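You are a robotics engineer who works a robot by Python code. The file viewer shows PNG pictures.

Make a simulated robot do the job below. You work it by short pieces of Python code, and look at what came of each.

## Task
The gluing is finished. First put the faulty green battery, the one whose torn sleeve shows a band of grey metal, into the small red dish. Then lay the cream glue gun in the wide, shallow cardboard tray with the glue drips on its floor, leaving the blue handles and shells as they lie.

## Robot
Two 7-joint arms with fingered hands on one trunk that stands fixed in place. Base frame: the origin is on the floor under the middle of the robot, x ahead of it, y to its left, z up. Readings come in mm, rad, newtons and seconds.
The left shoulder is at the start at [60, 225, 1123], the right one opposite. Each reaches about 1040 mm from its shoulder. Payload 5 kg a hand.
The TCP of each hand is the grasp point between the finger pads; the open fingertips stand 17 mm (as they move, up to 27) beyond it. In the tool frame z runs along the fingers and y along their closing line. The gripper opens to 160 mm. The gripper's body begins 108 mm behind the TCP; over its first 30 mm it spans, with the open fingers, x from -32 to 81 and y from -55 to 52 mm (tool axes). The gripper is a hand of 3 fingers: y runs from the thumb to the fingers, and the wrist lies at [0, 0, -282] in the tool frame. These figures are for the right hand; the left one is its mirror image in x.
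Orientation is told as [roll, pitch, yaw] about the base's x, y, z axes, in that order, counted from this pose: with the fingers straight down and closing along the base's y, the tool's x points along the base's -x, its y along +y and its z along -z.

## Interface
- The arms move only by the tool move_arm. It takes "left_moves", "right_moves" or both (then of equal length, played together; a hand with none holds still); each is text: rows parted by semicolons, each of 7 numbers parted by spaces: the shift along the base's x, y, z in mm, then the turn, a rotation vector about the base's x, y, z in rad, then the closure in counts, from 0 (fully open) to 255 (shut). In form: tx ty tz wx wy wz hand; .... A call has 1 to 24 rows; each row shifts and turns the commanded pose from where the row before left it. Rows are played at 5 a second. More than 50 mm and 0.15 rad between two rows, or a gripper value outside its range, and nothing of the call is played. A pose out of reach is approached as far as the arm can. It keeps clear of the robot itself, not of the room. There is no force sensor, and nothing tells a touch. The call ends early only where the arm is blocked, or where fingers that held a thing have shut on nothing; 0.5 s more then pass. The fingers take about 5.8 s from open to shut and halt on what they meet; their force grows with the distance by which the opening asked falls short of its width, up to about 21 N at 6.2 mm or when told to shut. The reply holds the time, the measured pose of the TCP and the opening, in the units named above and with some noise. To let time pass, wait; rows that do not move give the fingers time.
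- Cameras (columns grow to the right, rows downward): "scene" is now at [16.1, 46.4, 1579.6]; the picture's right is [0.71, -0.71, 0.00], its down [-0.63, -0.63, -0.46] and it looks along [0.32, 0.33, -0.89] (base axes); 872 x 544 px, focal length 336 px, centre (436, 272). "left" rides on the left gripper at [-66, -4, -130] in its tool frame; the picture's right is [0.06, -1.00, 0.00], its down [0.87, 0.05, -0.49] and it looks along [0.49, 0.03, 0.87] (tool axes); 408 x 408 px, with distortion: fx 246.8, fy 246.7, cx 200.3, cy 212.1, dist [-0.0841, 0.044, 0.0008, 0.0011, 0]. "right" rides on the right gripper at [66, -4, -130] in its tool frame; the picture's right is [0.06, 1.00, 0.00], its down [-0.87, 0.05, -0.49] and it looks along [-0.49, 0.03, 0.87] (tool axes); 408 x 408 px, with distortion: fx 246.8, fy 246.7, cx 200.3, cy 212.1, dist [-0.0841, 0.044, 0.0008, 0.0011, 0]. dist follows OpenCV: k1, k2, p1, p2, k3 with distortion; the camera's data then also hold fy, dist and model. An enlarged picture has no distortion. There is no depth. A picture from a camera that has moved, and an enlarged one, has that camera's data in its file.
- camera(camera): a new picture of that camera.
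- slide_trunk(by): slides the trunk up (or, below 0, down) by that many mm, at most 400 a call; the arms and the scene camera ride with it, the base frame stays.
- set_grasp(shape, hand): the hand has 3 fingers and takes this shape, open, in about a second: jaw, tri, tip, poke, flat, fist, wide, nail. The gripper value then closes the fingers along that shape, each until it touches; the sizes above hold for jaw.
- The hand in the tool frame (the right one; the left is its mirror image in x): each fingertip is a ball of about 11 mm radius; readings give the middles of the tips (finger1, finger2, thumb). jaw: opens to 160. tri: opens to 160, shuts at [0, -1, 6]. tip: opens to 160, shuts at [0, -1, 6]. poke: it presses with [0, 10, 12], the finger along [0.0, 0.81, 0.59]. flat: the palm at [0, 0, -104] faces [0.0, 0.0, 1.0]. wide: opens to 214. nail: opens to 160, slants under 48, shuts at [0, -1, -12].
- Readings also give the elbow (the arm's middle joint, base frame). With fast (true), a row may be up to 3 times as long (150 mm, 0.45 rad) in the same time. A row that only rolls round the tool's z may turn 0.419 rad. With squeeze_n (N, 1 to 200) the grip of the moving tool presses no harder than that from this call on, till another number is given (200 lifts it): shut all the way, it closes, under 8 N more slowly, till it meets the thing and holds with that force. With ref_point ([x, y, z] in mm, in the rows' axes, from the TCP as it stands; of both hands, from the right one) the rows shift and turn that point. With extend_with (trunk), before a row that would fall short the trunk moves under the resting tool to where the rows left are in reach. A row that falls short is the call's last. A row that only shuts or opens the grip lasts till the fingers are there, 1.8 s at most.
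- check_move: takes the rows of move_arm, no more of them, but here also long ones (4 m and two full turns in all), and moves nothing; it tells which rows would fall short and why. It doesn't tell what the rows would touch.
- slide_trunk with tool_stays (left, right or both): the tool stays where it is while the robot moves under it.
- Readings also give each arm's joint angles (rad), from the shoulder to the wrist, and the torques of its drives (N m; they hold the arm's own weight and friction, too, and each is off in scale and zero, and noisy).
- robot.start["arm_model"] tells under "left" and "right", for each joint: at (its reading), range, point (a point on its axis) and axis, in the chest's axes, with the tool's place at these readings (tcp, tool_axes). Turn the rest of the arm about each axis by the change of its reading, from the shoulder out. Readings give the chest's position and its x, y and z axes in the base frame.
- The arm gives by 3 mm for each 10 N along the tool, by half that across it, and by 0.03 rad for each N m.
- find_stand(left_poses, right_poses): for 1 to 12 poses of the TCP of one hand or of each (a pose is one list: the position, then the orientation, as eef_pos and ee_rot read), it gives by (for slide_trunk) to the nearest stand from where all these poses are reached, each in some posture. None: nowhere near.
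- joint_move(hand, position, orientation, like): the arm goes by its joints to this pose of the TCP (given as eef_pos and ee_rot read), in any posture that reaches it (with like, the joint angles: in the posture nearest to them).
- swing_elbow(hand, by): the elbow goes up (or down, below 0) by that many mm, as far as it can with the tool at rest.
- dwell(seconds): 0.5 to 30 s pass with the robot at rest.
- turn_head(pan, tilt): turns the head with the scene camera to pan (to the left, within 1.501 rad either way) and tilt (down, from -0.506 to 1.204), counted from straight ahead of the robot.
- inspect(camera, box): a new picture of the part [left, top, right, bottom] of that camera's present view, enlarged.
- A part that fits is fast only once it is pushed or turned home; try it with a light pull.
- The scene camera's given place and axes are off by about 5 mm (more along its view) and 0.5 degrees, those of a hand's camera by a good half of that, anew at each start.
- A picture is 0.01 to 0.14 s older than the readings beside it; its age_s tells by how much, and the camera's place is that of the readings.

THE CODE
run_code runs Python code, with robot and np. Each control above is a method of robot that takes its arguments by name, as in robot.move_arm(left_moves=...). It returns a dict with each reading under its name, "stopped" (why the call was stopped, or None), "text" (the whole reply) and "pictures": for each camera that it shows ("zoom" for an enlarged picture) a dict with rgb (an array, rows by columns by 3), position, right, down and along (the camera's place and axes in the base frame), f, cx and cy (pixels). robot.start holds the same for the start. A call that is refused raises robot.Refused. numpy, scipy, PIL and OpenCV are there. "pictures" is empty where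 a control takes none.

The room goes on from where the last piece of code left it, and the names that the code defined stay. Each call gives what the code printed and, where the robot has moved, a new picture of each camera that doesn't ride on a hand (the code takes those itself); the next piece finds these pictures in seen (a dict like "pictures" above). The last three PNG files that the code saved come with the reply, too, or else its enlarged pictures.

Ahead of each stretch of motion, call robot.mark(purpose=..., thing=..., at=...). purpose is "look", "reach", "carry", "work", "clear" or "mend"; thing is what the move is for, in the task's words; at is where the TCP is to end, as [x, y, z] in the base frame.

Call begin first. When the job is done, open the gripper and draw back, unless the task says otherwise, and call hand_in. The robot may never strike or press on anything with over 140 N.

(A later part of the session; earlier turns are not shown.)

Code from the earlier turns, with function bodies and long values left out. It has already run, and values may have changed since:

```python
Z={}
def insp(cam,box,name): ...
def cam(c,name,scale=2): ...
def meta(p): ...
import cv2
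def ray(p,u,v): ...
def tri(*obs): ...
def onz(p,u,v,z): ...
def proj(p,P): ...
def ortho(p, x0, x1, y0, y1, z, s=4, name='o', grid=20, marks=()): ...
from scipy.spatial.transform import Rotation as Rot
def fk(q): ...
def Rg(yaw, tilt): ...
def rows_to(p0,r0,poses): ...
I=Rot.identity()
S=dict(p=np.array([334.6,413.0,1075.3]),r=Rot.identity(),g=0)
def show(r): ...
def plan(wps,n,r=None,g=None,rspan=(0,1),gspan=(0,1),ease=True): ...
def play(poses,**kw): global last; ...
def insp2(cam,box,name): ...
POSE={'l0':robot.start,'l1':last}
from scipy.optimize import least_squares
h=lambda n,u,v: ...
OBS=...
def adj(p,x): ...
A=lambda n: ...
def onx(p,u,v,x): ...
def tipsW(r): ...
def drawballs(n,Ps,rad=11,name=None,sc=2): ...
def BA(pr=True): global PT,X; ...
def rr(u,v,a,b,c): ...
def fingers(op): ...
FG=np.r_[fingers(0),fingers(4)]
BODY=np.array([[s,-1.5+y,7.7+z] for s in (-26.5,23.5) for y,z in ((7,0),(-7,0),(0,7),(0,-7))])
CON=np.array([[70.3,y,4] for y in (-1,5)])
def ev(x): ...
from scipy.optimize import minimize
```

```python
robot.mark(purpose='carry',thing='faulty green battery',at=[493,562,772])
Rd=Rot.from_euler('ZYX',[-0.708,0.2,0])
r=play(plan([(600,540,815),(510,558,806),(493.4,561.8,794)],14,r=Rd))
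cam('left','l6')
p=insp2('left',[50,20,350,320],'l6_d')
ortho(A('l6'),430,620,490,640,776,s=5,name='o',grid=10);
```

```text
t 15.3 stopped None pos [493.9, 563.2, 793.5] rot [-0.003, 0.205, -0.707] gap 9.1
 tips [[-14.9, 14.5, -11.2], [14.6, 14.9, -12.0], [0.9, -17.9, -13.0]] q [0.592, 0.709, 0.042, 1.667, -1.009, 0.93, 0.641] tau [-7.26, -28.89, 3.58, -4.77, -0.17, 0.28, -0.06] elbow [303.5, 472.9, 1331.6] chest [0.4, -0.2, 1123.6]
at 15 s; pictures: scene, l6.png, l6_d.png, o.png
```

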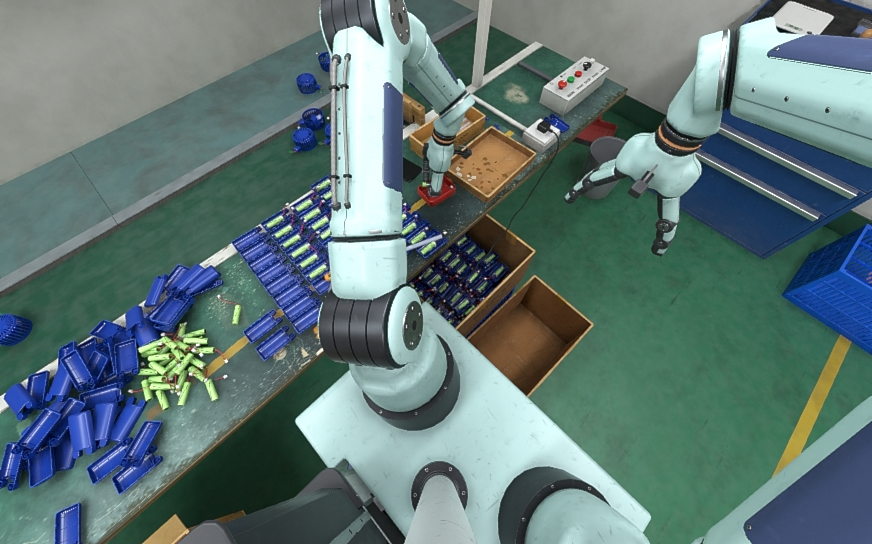

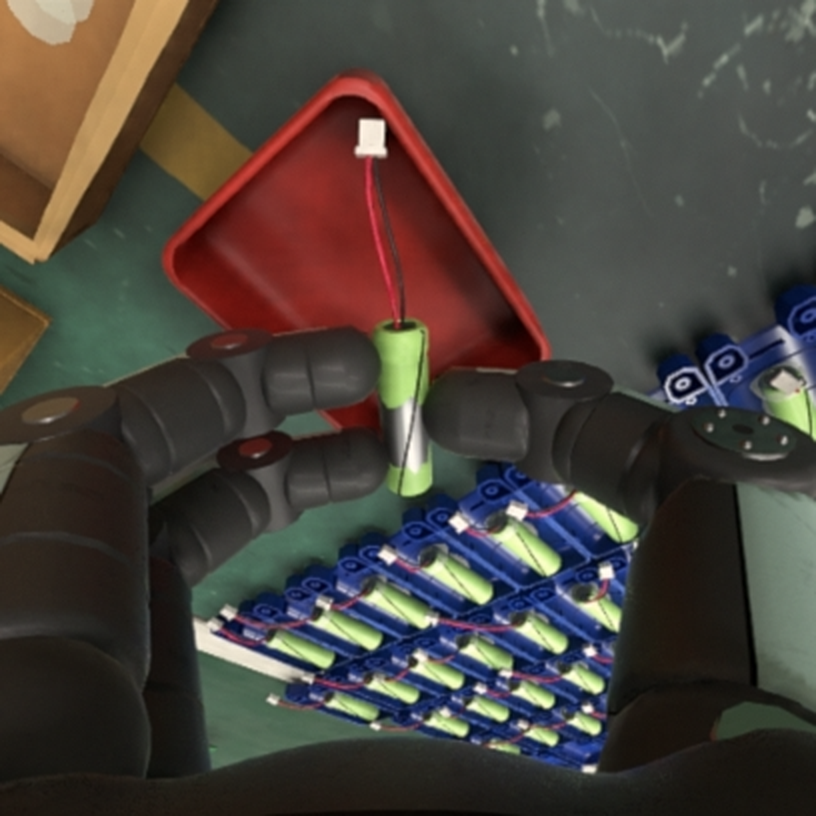

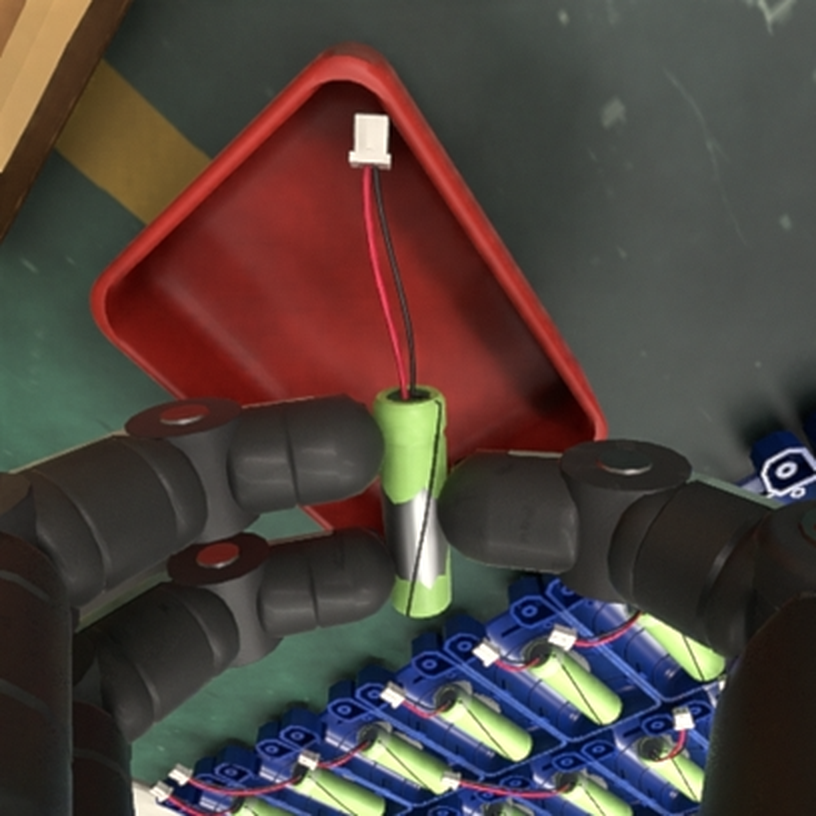

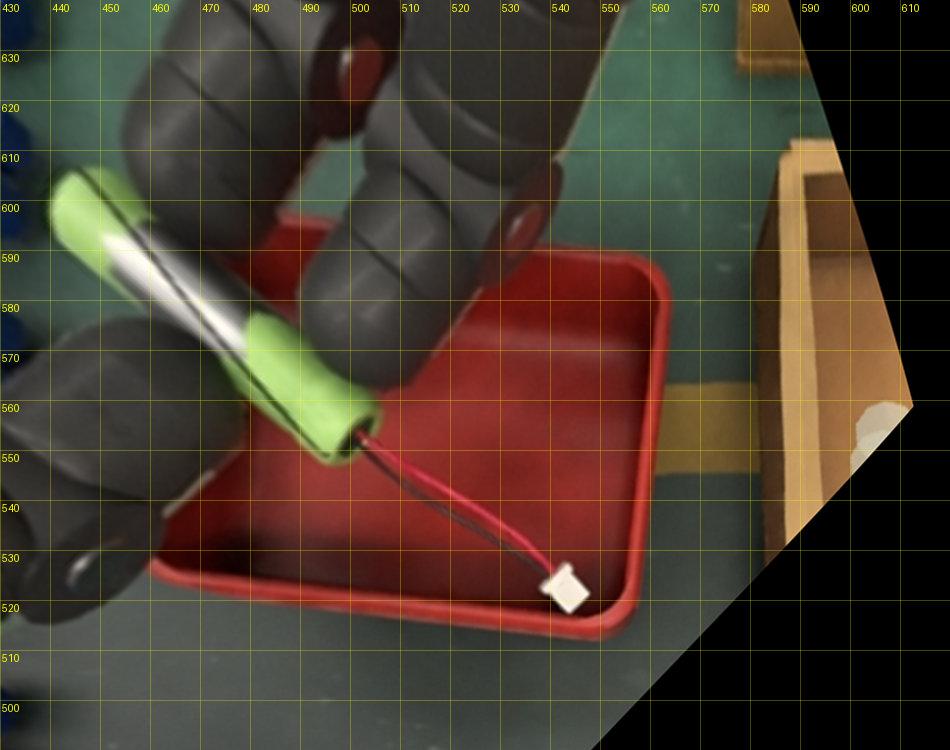

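```python
robot.mark(purpose='carry',thing='faulty green battery',at=[495,562,774])
r=play(plan([(495.2,561.8,774.2)],4))
insp('scene',[405,160,475,215],'s7')
robot.mark(purpose='clear',thing='faulty green battery',at=[495,562,774])
r=play([(S['p'],S['r'],218)])
cam('left','l8')
insp('scene',[405,160,475,215],'s8');
```

```text
t 16.3 stopped None pos [497.3, 563.2, 773.1] rot [-0.001, 0.205, -0.707] gap 9.0
 tips [[-14.9, 14.5, -11.2], [14.6, 14.9, -12.0], [0.9, -17.9, -13.0]] q [0.611, 0.75, 0.059, 1.648, -1.038, 0.916, 0.67] tau [-7.09, -29.08, 3.46, -4.0, -0.15, 0.11, 0.01] elbow [308.1, 475.7, 1315.3] chest [0.3, -0.3, 1123.2]
t 18.2 stopped None pos [495.6, 562.1, 774.9] rot [0.001, 0.203, -0.705] gap 24.8
 tips [[-14.9, 23.5, -11.4], [14.5, 22.2, -11.6], [-0.2, -23.2, -13.0]] q [0.613, 0.747, 0.059, 1.649, -1.038, 0.913, 0.672] tau [-7.01, -27.92, 3.32, -3.83, -0.13, 0.22, 0.0] elbow [308.0, 480.3, 1318.1] chest [0.2, -0.5, 1123.3]
at 20 s; pictures: scene, s7.png, l8.png, s8.png
```

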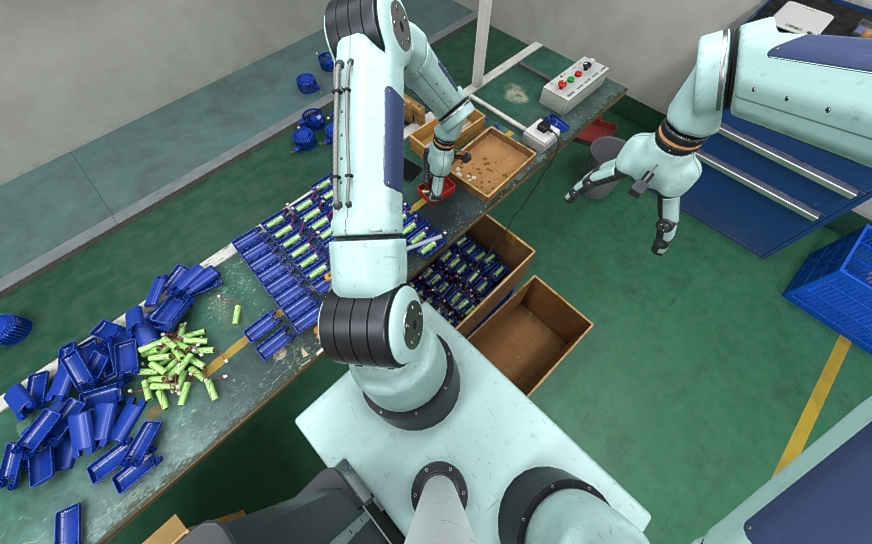

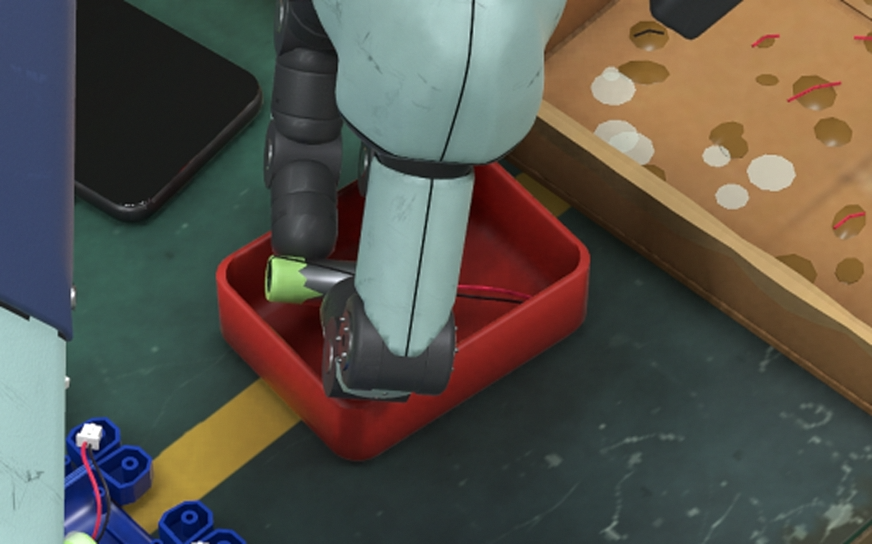

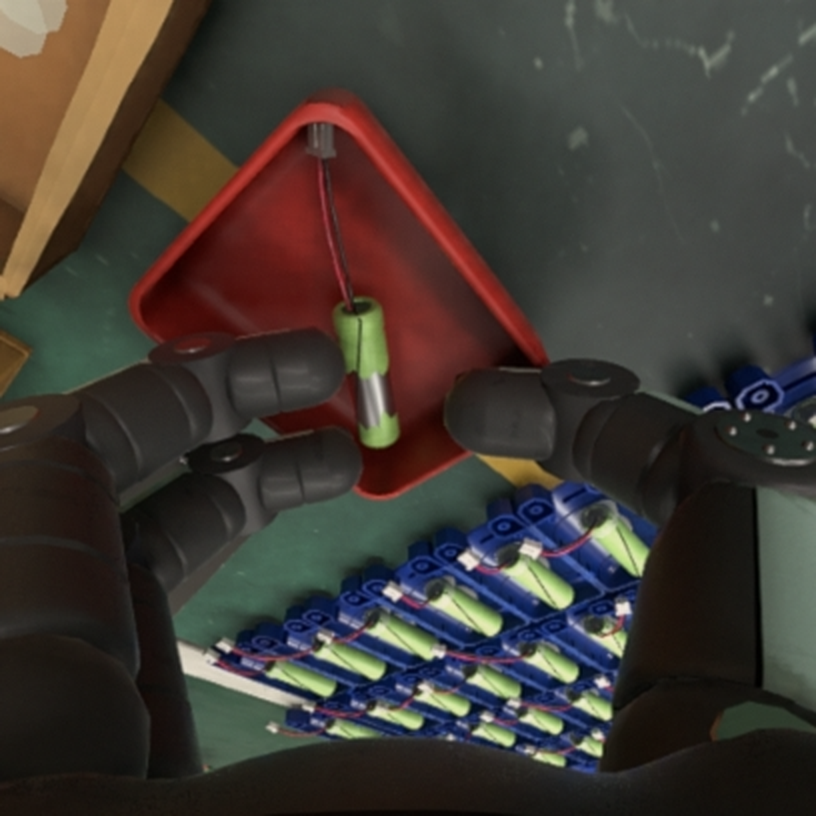

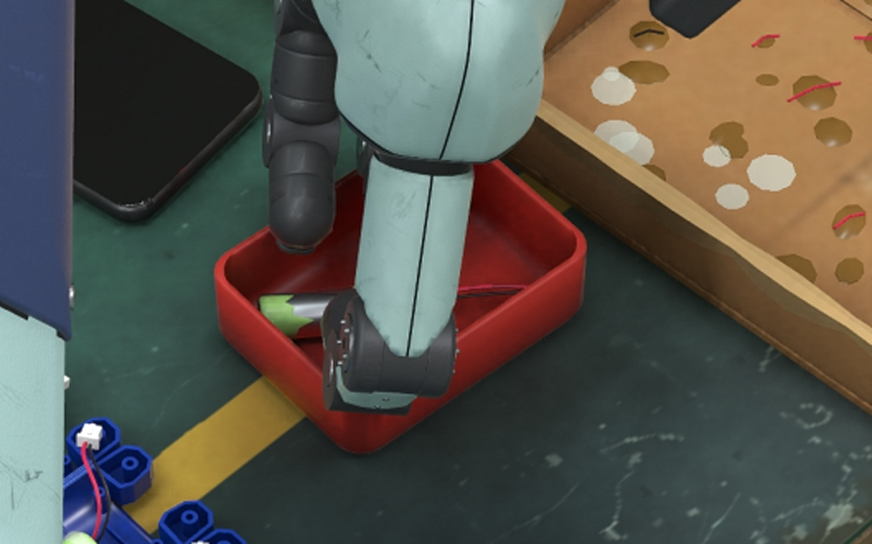

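```python
Rgun=Rg(-1.70,0.33)
print(robot.check_move(left_moves=rows_to(S['p'],S['r'],[((485,558,840),S['r'],218),((330,490,880),Rg(-1.2,0.07),60),((171,444,862),Rgun,120),((167,415,780),Rgun,120)]))['text'])
robot.mark(purpose='clear',thing='faulty green battery',at=[485,558,840])
r=play(plan([(495,562,800),(485,558,840)],5,g=190,gspan=(0.35,1)))
robot.mark(purpose='reach',thing='cream glue gun',at=[167,415,780])
r=robot.set_grasp(shape='jaw',hand='left');S['g']=0;show(r)
cam('left','l9')
r=play(plan([(320,490,880),(171,444,862)],18,r=Rgun,g=120),squeeze_n=200)
POSE['l10']=r
cam('left','l10');
ortho(A('l10'),50,280,330,570,781,name='o');
```

```text
every row is in reach
left fingertips at the last pose, as now bent (base frame): [[187.0, 403.0, 796.0], [191.0, 431.0, 786.0], [143.0, 423.0, 792.0]]
t 21.7 stopped None pos [484.7, 558.1, 839.7] rot [-0.001, 0.203, -0.705] gap 37.3
 tips [[-14.9, 30.4, -11.0], [15.4, 30.3, -12.6], [-0.2, -31.6, -13.2]] q [0.59, 0.609, 0.068, 1.717, -1.007, 0.993, 0.602] tau [-7.07, -26.9, 3.77, -5.32, -0.1, 0.4, -0.13] elbow [282.5, 464.1, 1364.8] chest [0.3, -0.3, 1123.2]
t 22.6 stopped None pos [484.9, 558.3, 839.5] rot [-0.001, 0.203, -0.705] gap 157.3
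 tips [[-15.1, 87.2, 7.3], [14.9, 87.1, 7.1], [-0.2, -87.6, 6.0]] q [0.59, 0.611, 0.068, 1.714, -1.007, 0.997, 0.6] tau [-6.73, -27.86, 3.95, -4.73, -0.16, 0.27, -0.05] elbow [277.5, 465.8, 1360.1] chest [0.3, -0.3, 1123.2]
t 26.7 stopped None pos [171.8, 445.0, 861.9] rot [0.003, -0.33, -1.698] gap 84.9
 tips [[-15.2, 51.7, 6.9], [15.1, 51.7, 6.1], [0.3, -55.2, 4.9]] q [1.473, 0.15, 0.318, 2.447, -0.337, 0.642, -1.295] tau [-1.31, -18.01, 1.81, -2.11, 0.09, 0.72, -0.05] elbow [79.9, 447.7, 1458.1] chest [0.2, -0.4, 1123.5]
at 27 s; pictures: scene, l9.png, l10.png, o.png
```

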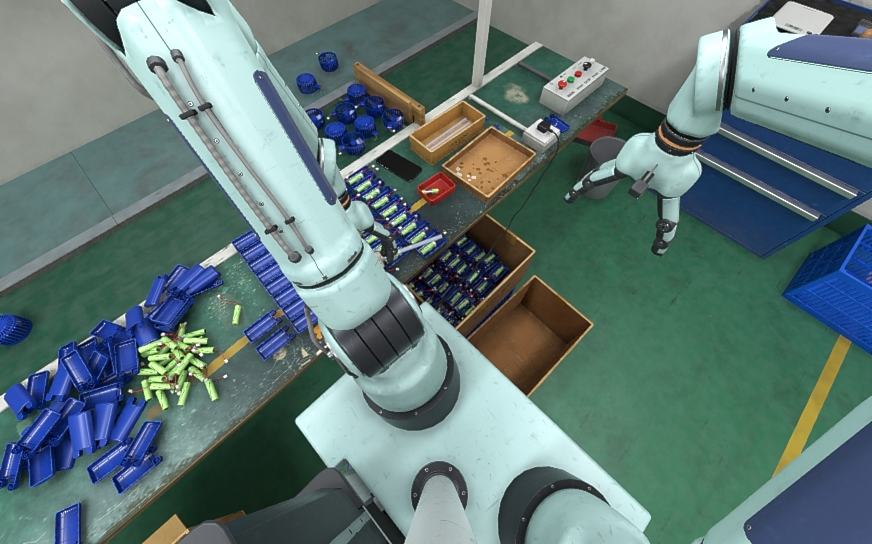

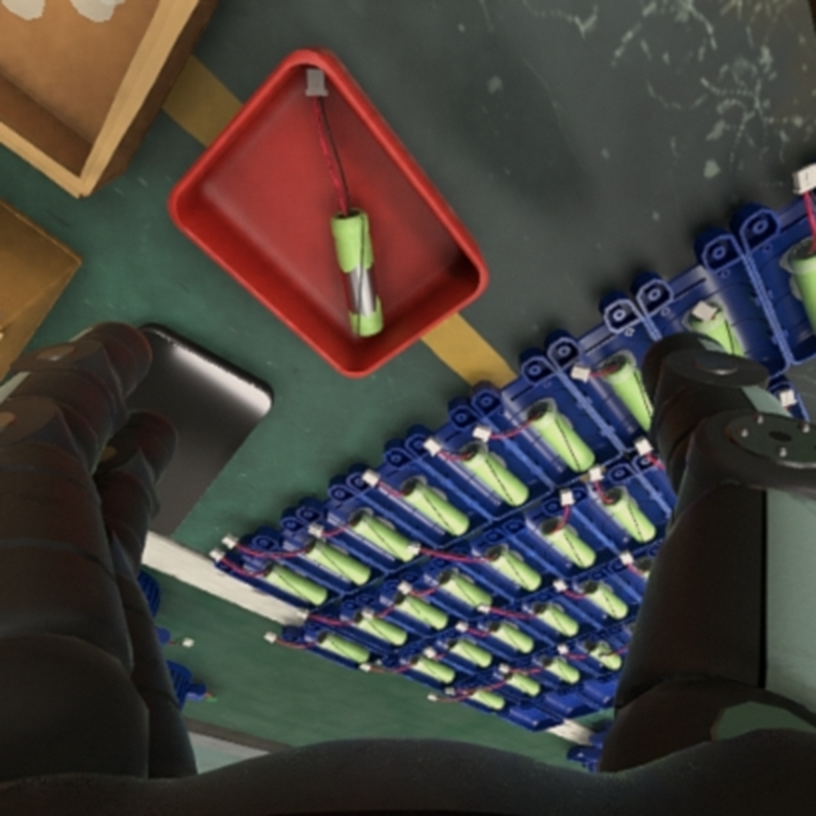

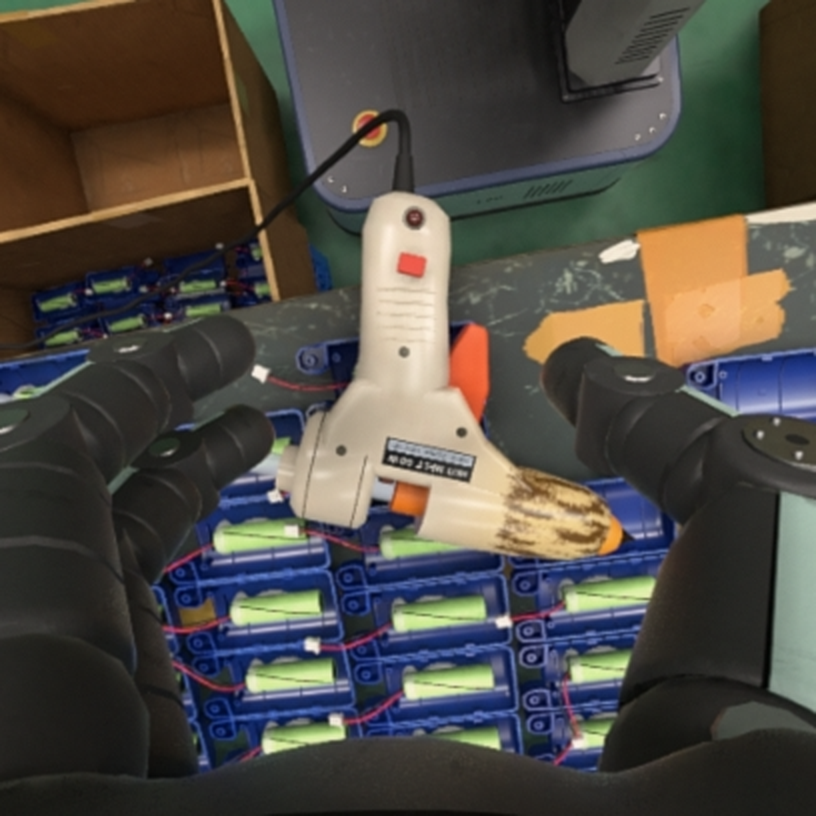

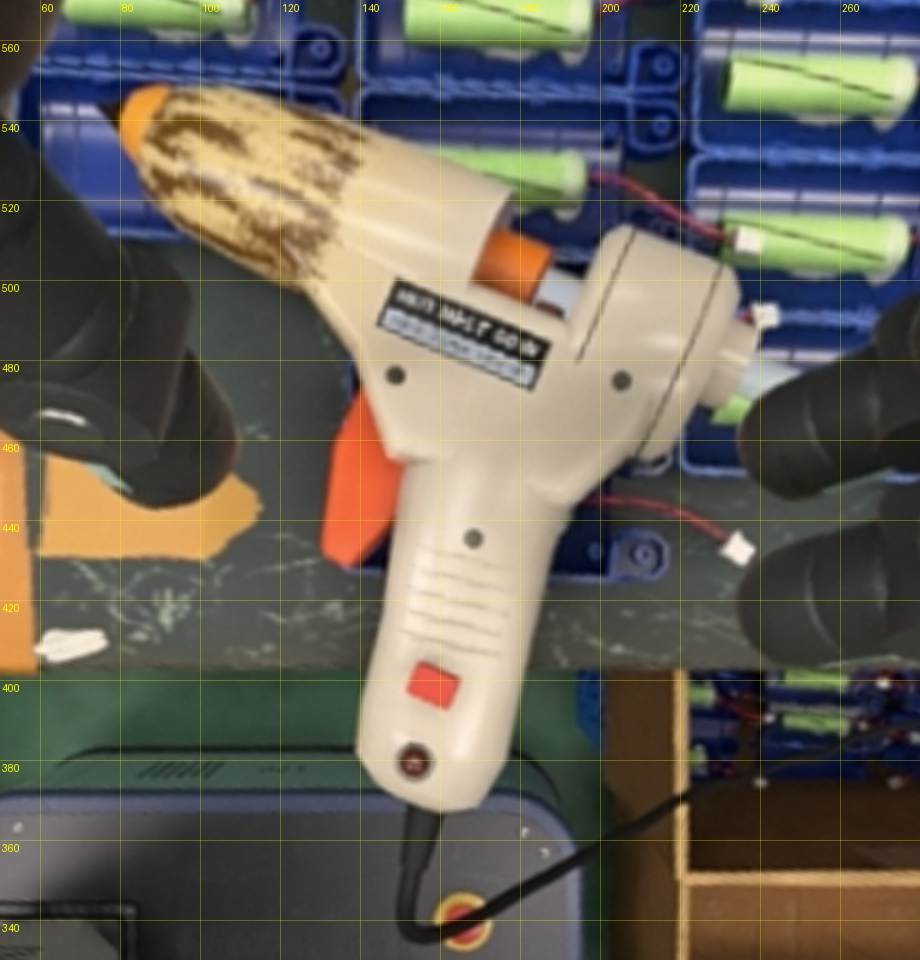

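```python
insp('scene',[400,70,600,215],'s10')
insp2('left',[120,70,330,280],'l10_g');
```

```text
at 27 s; pictures: s10.png, l10_g.png
```

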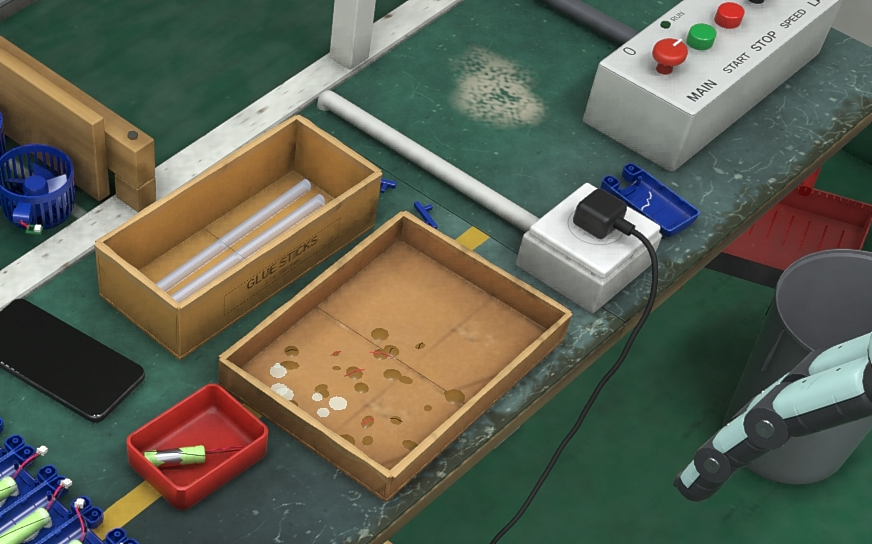

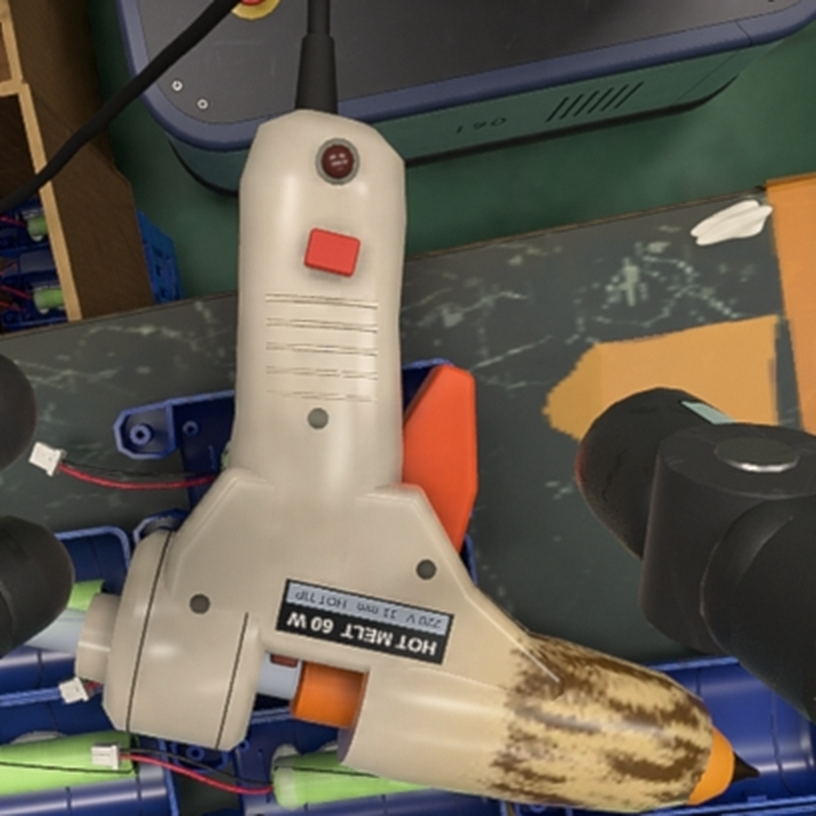

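```python
OBS['screw']+= [h('l10_g',199.5,603.5),h('l_gun2',294,293)]
OBS['screw2']=[h('l10_g',318,418),h('l_gun2',458,406),h('l_gun',469,355)]
OBS['screw3']=[h('l10_g',426,569),h('l_gun2',311,474),h('l_gun',342,414)]
OBS['led']=[h('l10_g',338,161),h('l_gun2',673,437),h('l_gun',656,382)]
OBS['sw']=[h('l10_g',332,252),h('l_gun2',598,434)]
OBS['labA']=[h('l10_g',287,579),h('l_gun2',312,367)]
OBS['labB']=[h('l10_g',453,615),h('l_gun2',266,493)]
OBS['labC']=[h('l10_g',442,664),h('l_gun2',220,480)]
OBS['labD']=[h('l10_g',277,629),h('l_gun2',265,353)]
OBS['butt']=[h('l10_g',317,111),h('l_gun2',726,397)]
OBS['relief']=[h('l10_g',319,35),h('l_gun2',786,405)]
OBS['trig']=[h('l10_g',439,366),h('l_gun2',474,491)]
OBS['noz'].append(h('l10_g',760,775))
OBS['lug5'].append(h('l10_g',140,434))
OBS['c1'].append(h('l10_g',47,458))
OBS['tape']=[h('l10_g',776,317),h('l_gun2',398,682)]
OBS['tape2']=[h('l10_g',768,181),h('l_gun2',615,679)]
BA()
print('tray',[onz(A('s10'),u,v,781) for u,v in [(219,357),(390,474),(572,313),(405,211)]])
print('stick box',onz(A('s10'),179,359,750),[onz(A('s10'),u,v,810) for u,v in [(179,311),(383,171)]])
print('socket',onz(A('s10'),516,265,750),onz(A('s10'),594,314,750),onz(A('s10'),603,284,792),onz(A('s10'),606,221,818),onz(A('s10'),602,238,795))
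print('conduit',onz(A('s10'),325,101,760),onz(A('s10'),530,225,760),'blue bits',onz(A('s10'),425,213,754),onz(A('s10'),388,186,754))
print('ctrl box',onz(A('s10'),583,122,750),onz(A('s10'),675,172,750),'post',onz(A('s10'),350,68,752))
ortho(A('l10_g'),110,240,345,500,779,s=6,name='o',grid=10);
```

```text
rms 2.209245557528976 scene [ 0.84 -0.09 -0.47] [-0.01 -0.43 -0.04] hand [-1.41  2.27  0.6 ] [-0.13  0.61 -0.07]
d1 [642.25 513.36 753.91] [0.62 0.35 1.01]
d2 [625.44 515.45 753.94] [0.66 0.35 1.  ]
d3 [634.73 531.02 754.13] [0.64 0.36 1.02]
d4 [728.77 542.   753.52] [0.41 0.4  1.24]
d5 [719.85 447.47 753.79] [0.44 0.47 1.06]
d6 [669.9  511.05 754.07] [0.65 0.35 1.25]
d7 [644.9  481.48 754.32] [0.73 0.38 1.18]
w1 [706.11 534.16 754.37] [0.47 0.37 1.15]
conn [783.78 518.54 756.45] [0.46 0.37 1.92]
lug1 [402.77 408.17 764.33] [0.57 0.48 1.16]
lug2 [403.64 438.03 764.67] [0.56 0.47 1.15]
lug3 [406.56 496.11 763.49] [0.59 0.49 1.19]
lug4 [409.18 583.32 762.87] [0.6  0.54 1.18]
lug5 [215.53 430.44 761.37] [0.4  0.4  1.74]
c2 [415.8  421.14 771.32] [0.54 0.46 1.12]
c1 [240.11 432.09 764.14] [0.43 0.39 1.6 ]
stick [388.55 408.69 796.21] [0.54 0.46 1.15]
screw [202.46 469.49 800.22] [0.34 0.38 1.41]
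entry [234.4  473.31 785.49] [0.94 0.79 2.58]
noz [ 73.47 543.72 779.8 ] [0.97 1.01 2.34]
w2 [687.09 523.95 755.15] [0.5  0.32 0.91]
w3 [747.48 508.94 756.63] [0.45 0.34 1.65]
w4 [739.63 506.48 757.9 ] [0.47 0.34 1.51]
screw2 [168.51 433.32 798.32] [0.4  0.37 1.66]
screw3 [150.5  471.29 797.66] [0.48 0.43 1.77]
led [154.51 380.66 794.08] [0.45 0.5  1.7 ]
sw [159.29 399.6  799.16] [0.43 0.46 1.97]
labA [181.9  467.7  799.48] [0.38 0.45 1.78]
labB [146.2  482.91 798.79] [0.51 0.58 2.08]
labC [150.45 494.09 798.42] [0.48 0.62 2.  ]
labD [186.33 478.75 799.52] [0.37 0.48 1.73]
butt [156.51 366.   778.25] [0.46 0.63 2.02]
relief [153.18 350.34 777.96] [0.47 0.72 1.98]
trig [139.94 427.85 792.76] [0.56 0.4  2.29]
tape [ 42.97 435.84 745.95] [2.33 0.47 4.71]
tape2 [ 42.07 396.12 745.98] [2.22 0.69 4.43]
tray [array([588.57, 604.87, 781.  ]), array([596.03, 417.62, 781.  ]), array([842.57, 424.26, 781.  ]), array([837.54, 611.88, 781.  ])]
stick box [584.   649.92 750.  ] [array([580.97, 645.25, 810.  ]), array([833.44, 639.98, 810.  ])]
socket [887.   513.28 750.  ] [887.65 424.16 750.  ] [878.07 421.43 792.  ] [913.36 453.77 818.  ] [920.3  455.35 795.  ]
conduit [923.61 788.72 760.  ] [927.2  531.68 760.  ] blue bits [876.58 615.79 754.  ] [880.17 665.58 754.  ]
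ctrl box [1092.76  593.19  750.  ] [1096.3   484.62  750.  ] post [989.21 813.35 752.  ]
at 27 s; pictures: o.png
```

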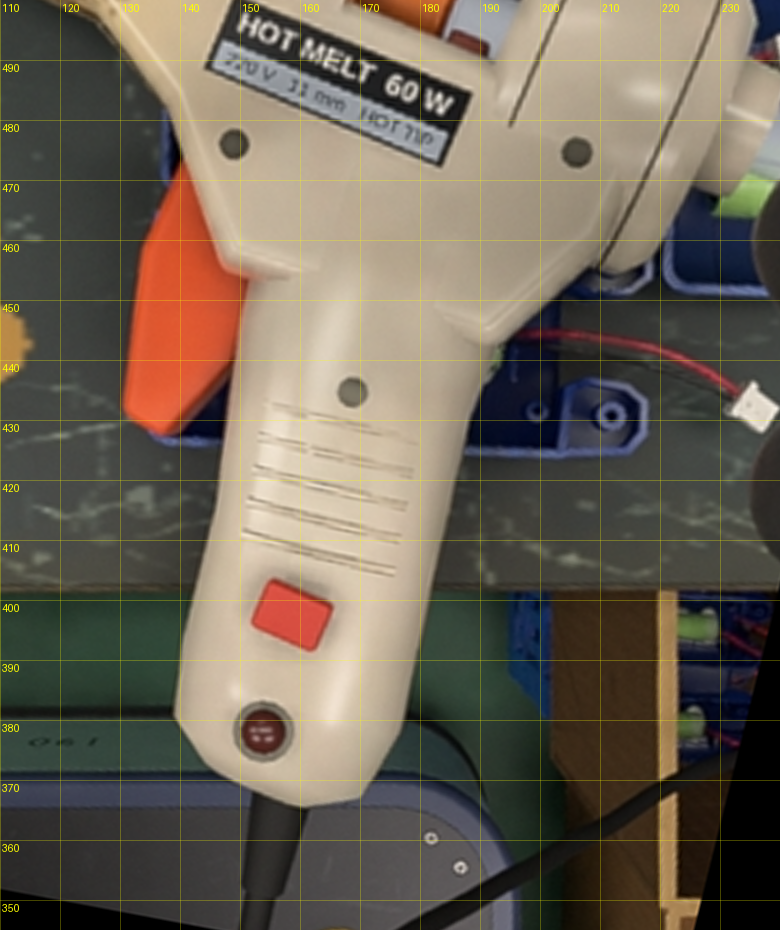

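```python
for k in ('tape','tape2','trig'): OBS.pop(k)
BA(False)
for n in ('noz','entry','stick','butt','relief','screw','screw2','screw3','led','lug5'): print(n,PT[n])
Rgun=Rg(-1.73,0.33)
G=np.array([164.2,406.3,783.5])
print(robot.check_move(left_moves=rows_to(S['p'],S['r'],[((165,412,815),Rgun,160),(G,Rgun,160),(G+[0,0,30],Rgun,160),(G+[10,0,65],Rgun,160)]))['text'])
robot.mark(purpose='reach',thing='cream glue gun',at=G.tolist())
r=play(plan([(166,415,815),G],10,r=Rgun,g=160,gspan=(0,0.7)))
cam('left','l11');insp2('left',[90,70,340,320],'l11_g');
print(tipsW(r))
ortho(A('l11'),100,240,345,500,783,s=6,name='o',grid=10,marks=[(*t[:2],12) for t in tipsW(r)]);
```

```text
rms 0.7998263028641428 scene [ 0.33  0.72 -1.01] [ 0.02 -0.39 -0.1 ] hand [-0.34  3.03  1.97] [ 0.11  0.31 -0.07]
noz [ 72.73 545.32 775.21]
entry [234.55 474.7  782.78]
stick [388.97 409.64 793.98]
butt [156.62 366.11 776.75]
relief [153.3  350.49 776.75]
screw [202.72 470.16 797.81]
screw2 [168.59 433.82 795.83]
screw3 [150.43 472.1  794.54]
led [154.57 380.94 792.24]
lug5 [215.94 430.66 759.39]
every row is in reach
left fingertips at the last pose, as now bent (base frame): [[223.0, 382.0, 846.0], [226.0, 411.0, 838.0], [119.0, 414.0, 843.0]]
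t 29.1 stopped None pos [164.4, 406.7, 783.6] rot [0.002, -0.336, -1.728] gap 59.9
 tips [[-15.2, 39.6, 5.9], [14.1, 39.5, 5.6], [-0.4, -42.0, 5.2]] q [1.302, 0.384, 0.145, 2.527, -0.508, 0.3, -0.976] tau [-1.67, -20.03, 1.6, 1.08, 0.04, 0.56, 0.0] elbow [113.0, 517.4, 1399.4] chest [0.3, -0.2, 1123.5]
[[200.98 384.43 783.12]
 [205.22 411.86 773.74]
 [122.6  411.18 778.74]]
at 29 s; pictures: scene, l11.png, l11_g.png, o.png
```

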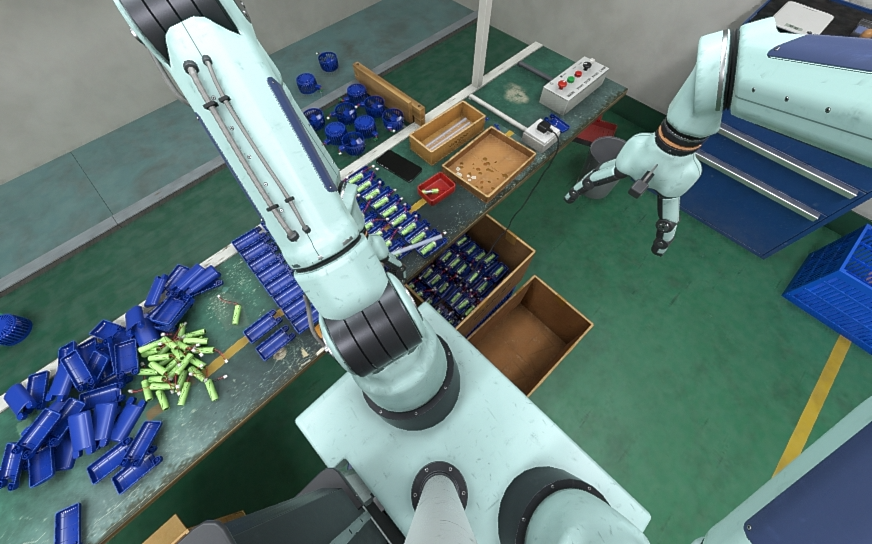

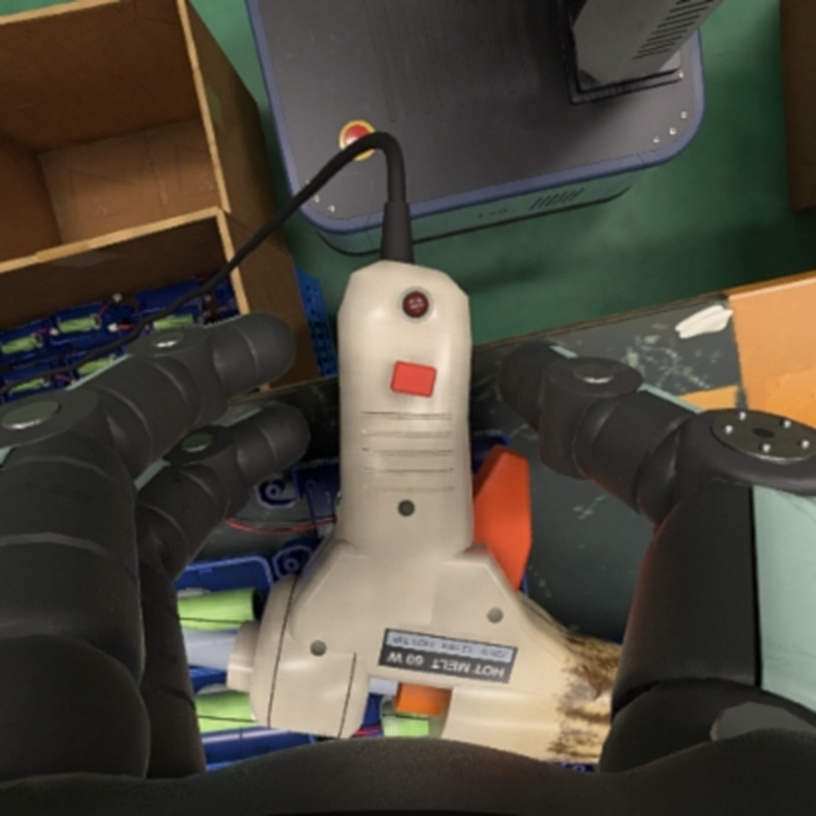

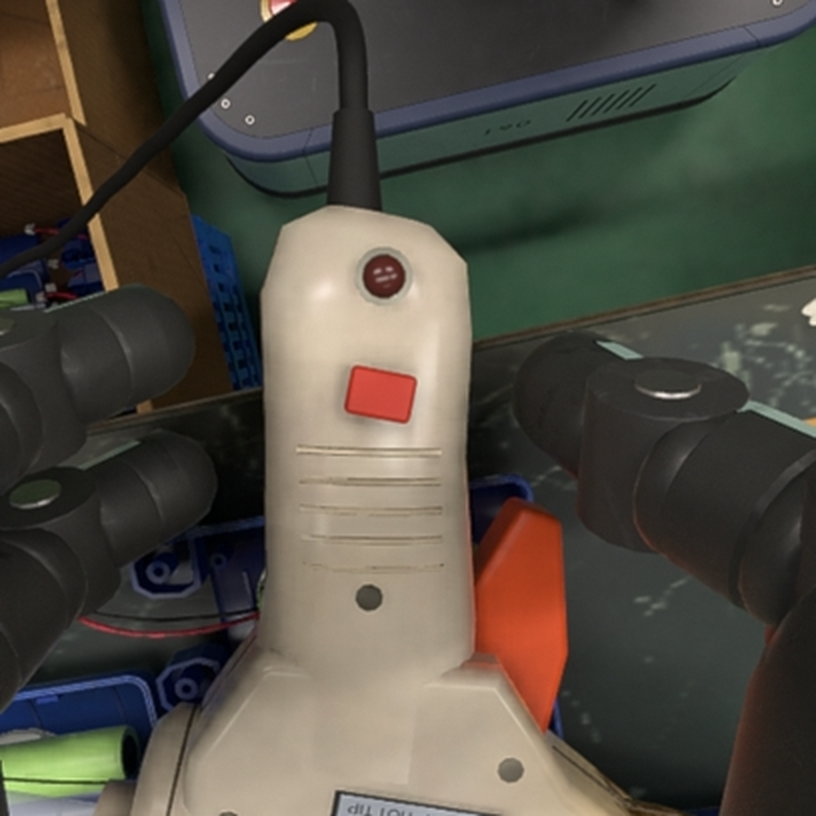

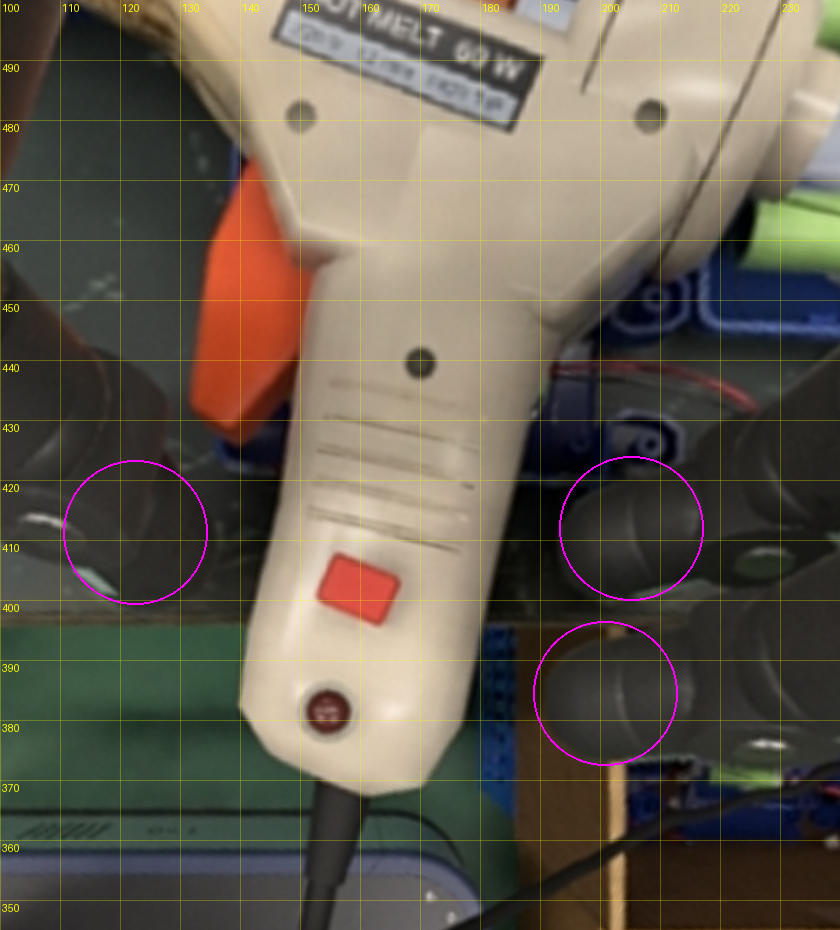

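```python
OBS['screw2'].append(h('l11_g',369,597));OBS['screw3'].append(h('l11_g',510.5,770));OBS['led'].append(h('l11_g',383,275));OBS['sw'].append(h('l11_g',381,394))
OBS['labA'].append(h('l11_g',334,791));OBS['relief'].append(h('l11_g',353,110));OBS['lug5'].append(h('l11_g',158,571));OBS['screw'].append(h('l11',317.5,647.5))
BA(False)
for n in ('noz','entry','stick','butt','relief','screw','screw2','screw3','led','sw','labA','labB','labC','labD','lug5'): print(n,PT[n])
P=np.array([PT[n] for n in ('noz','entry','stick','butt','relief')]);c=np.linalg.lstsq(np.c_[P[:,:2],np.ones(5)],P[:,2],rcond=None)[0]
print(c*1000,c@[163,406,1],c@[202,470,1],c@[168,434,1])
print('trigger',tri((A('l11_g'),524/2,505/2),(A('l10_g'),445/2,366/2)),onz(A('l11_g'),513/2,497/2,772))
```

```text
rms 0.81526288064831 scene [-0.08  0.41  0.14] [ 0.04 -0.41  0.02] hand [-0.1   2.78  1.32] [-0.05  0.25 -0.07]
noz [ 73.32 544.92 777.47]
entry [234.36 474.81 784.7 ]
stick [388.42 409.77 795.06]
butt [156.7  366.79 778.91]
relief [153.69 351.78 779.68]
screw [202.75 470.06 799.87]
screw2 [168.7  434.05 798.5 ]
screw3 [150.76 471.99 797.09]
led [154.87 381.66 794.93]
sw [159.35 400.29 799.47]
labA [182.37 468.03 799.58]
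labB [146.24 483.58 797.63]
labC [150.49 494.82 797.13]
labD [186.42 479.35 798.64]
lug5 [215.8  431.01 762.65]
[    61.85     14.12 764646.5 ] 780.4611568728182 783.7770654410042 781.1657849371346
trigger (array([137.53, 428.12, 782.25]), [0.0, 0.0]) [137.98 428.79 772.  ]
at 29 s; pictures: none, as the robot has not moved
```

```python
G=G+[0,1.0,-1.0]
robot.mark(purpose='reach',thing='cream glue gun',at=G.tolist())
r=play([(G,Rgun,168),(G,Rgun,255)],squeeze_n=200)
POSE['l12']=r
cam('left','l12');insp2('left',[90,70,340,320],'l12_g');print(tipsW(r))
```

```text
t 31.1 stopped None pos [164.4, 408.6, 782.3] rot [0.002, -0.336, -1.728] gap 35.3
 tips [[-15.2, 27.3, 6.3], [15.5, 28.5, 6.3], [-0.1, -27.8, 4.0]] q [1.306, 0.386, 0.147, 2.522, -0.506, 0.304, -0.979] tau [-0.84, -19.44, 2.15, 0.56, 0.17, 0.63, -0.15] elbow [113.1, 515.2, 1398.4] chest [0.2, -0.3, 1123.5]
[[188.81 388.12 781.42]
 [194.53 416.56 771.3 ]
 [136.73 411.54 778.5 ]]
at 31 s; pictures: scene, l12.png, l12_g.png
```

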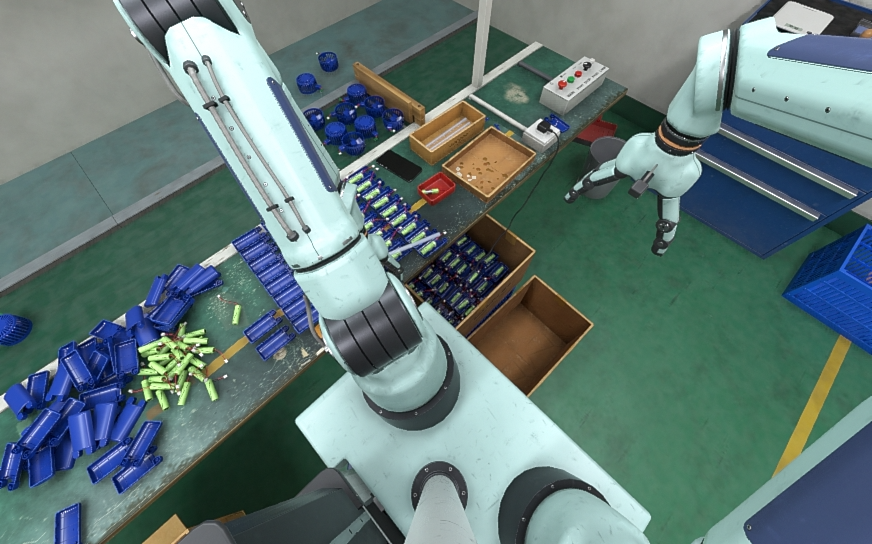

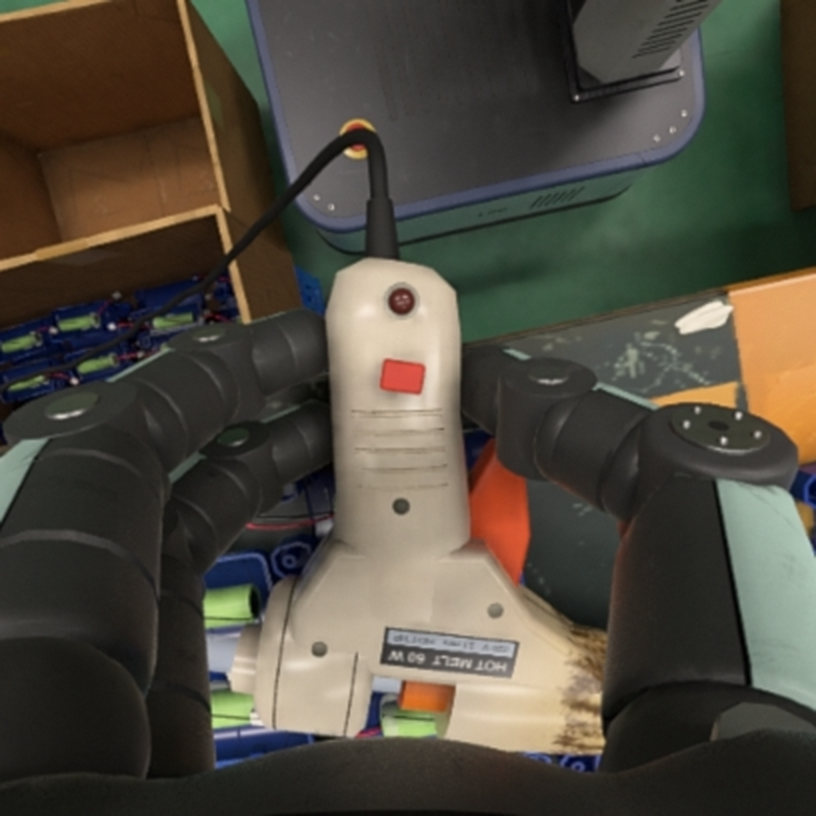

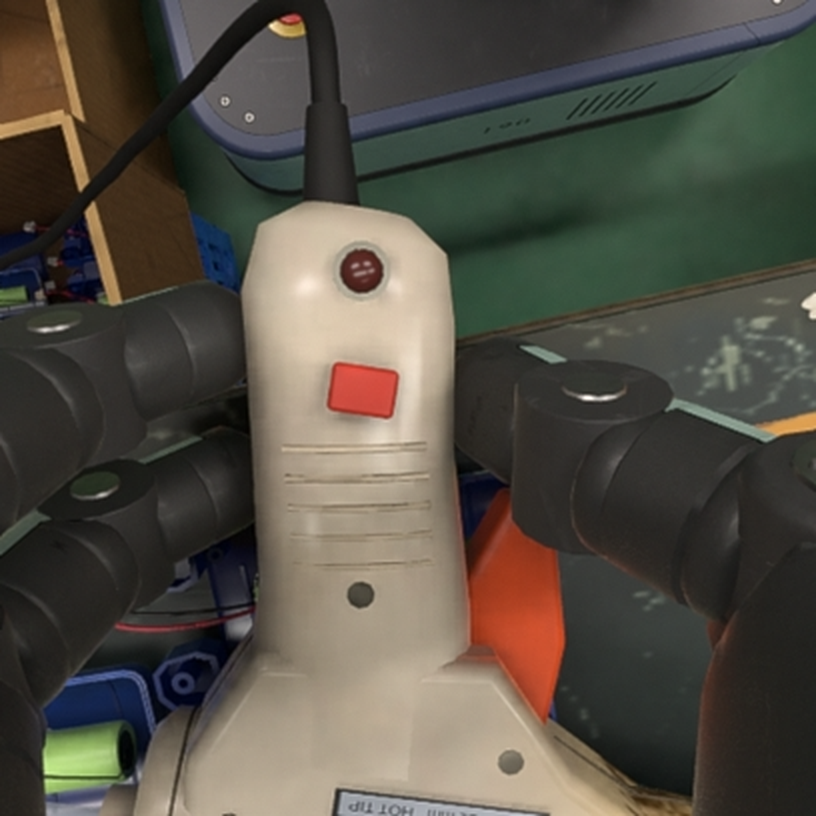

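```python
robot.mark(purpose='carry',thing='cream glue gun',at=[752,482,775])
r=play([(G+[0,0,z],Rgun,255) for z in (3,8,14,20,24)])
POSE['l13']=r
cam('left','l13');print(tipsW(r))
```

```text
t 32.6 stopped None pos [164.1, 407.7, 806.1] rot [0.0, -0.33, -1.729] gap 35.1
 tips [[-15.2, 27.3, 6.3], [15.5, 28.5, 6.3], [0.2, -26.9, 4.1]] q [1.346, 0.307, 0.201, 2.539, -0.473, 0.372, -1.037] tau [-0.95, -19.87, 2.47, 0.41, 0.22, 0.77, -0.17] elbow [102.9, 494.5, 1419.6] chest [0.3, -0.1, 1123.5]
[[188.47 387.18 805.07]
 [194.23 415.67 795.12]
 [137.36 410.81 802.16]]
at 33 s; pictures: scene, l13.png
```

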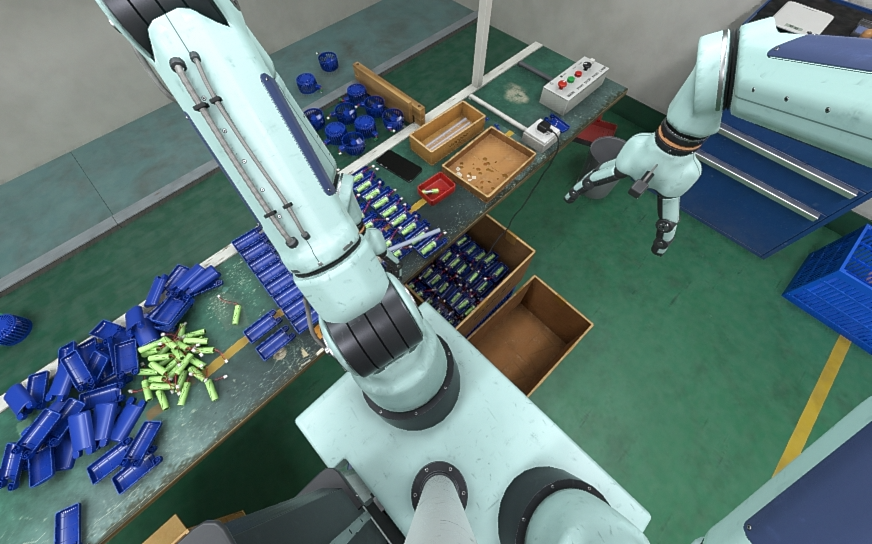

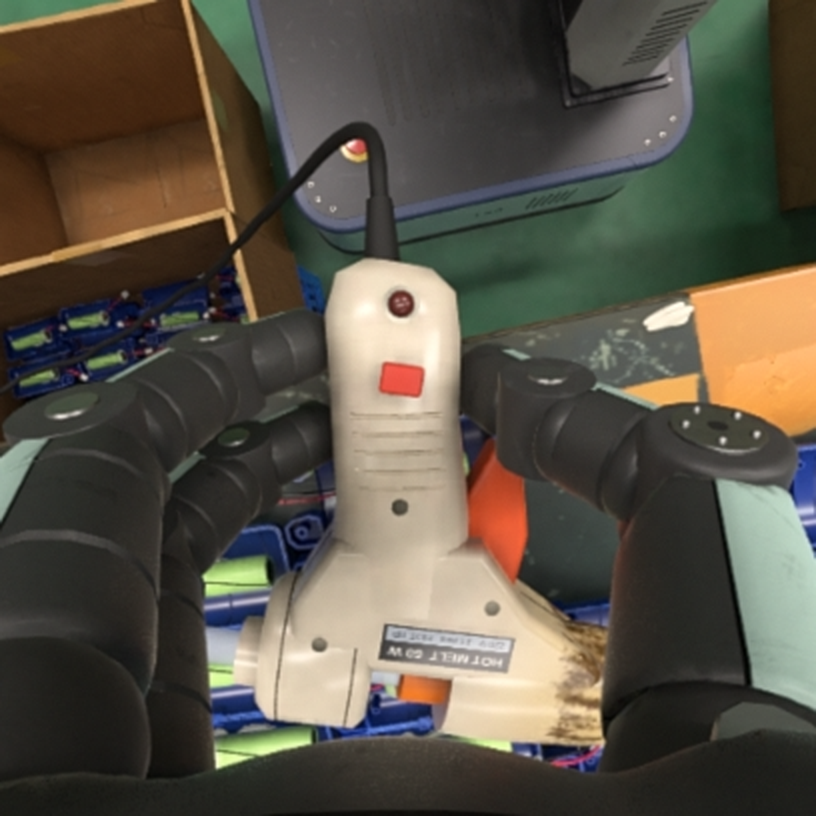

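```python
GP={n:PT[n].copy() for n in ('noz','entry','stick','butt','relief','screw','screw2','screw3','led','sw','labA','labB','labC','labD')}
G0=np.array([164.,407,781])
def gunpose(obs,x0):
    def res(x):
        R=Rot.from_rotvec(x[3:]);return np.concatenate([(proj(A(c),R.apply(GP[n]-G0)+x[:3])-[u,v])/Z[c]['f']*500 for n,(c,u,v) in obs])
    s=least_squares(res,x0,x_scale='jac');print('rms',np.sqrt(np.mean(s.fun**2)),s.x[:3],s.x[3:]*57.3);return s.x
x13=gunpose([(n,h('l13',u,v)) for n,u,v in [('screw',319,644.5),('screw2',399.5,507),('screw3',492,608),('led',400.5,303),('sw',401.5,380),('labA',385,623),('labB',517,640),('labC',510,673),('labD',377,659),('relief',379.5,198)]],[164,407,805,0,0,0])
print({n:Rot.from_rotvec(x13[3:]).apply(GP[n]-G0)+x13[:3] for n in ('noz','stick','entry','butt')})
cam('left','l13b');
a=cv2.cvtColor(Z['l13']['rgb'],cv2.COLOR_RGB2GRAY)[300:345,180:270].astype('f4');b=cv2.cvtColor(Z['l13b']['rgb'],cv2.COLOR_RGB2GRAY)[300:345,180:270].astype('f4');print(cv2.phaseCorrelate(a,b))
insp('scene',[350,200,470,290],'s13');
```

```text
rms 1.1534343725353036 [164.88 408.21 804.87] [-1.48  1.4   2.29]
{'noz': array([ 68.66, 542.28, 800.11]), 'stick': array([389.28, 420.26, 813.25]), 'entry': array([232.52, 478.83, 805.09]), 'butt': array([159.17, 367.7 , 803.97])}
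((0.002128190616268455, 0.5087623732661299), 1.0017863864663206)
at 33 s; pictures: l13b.png, s13.png
```

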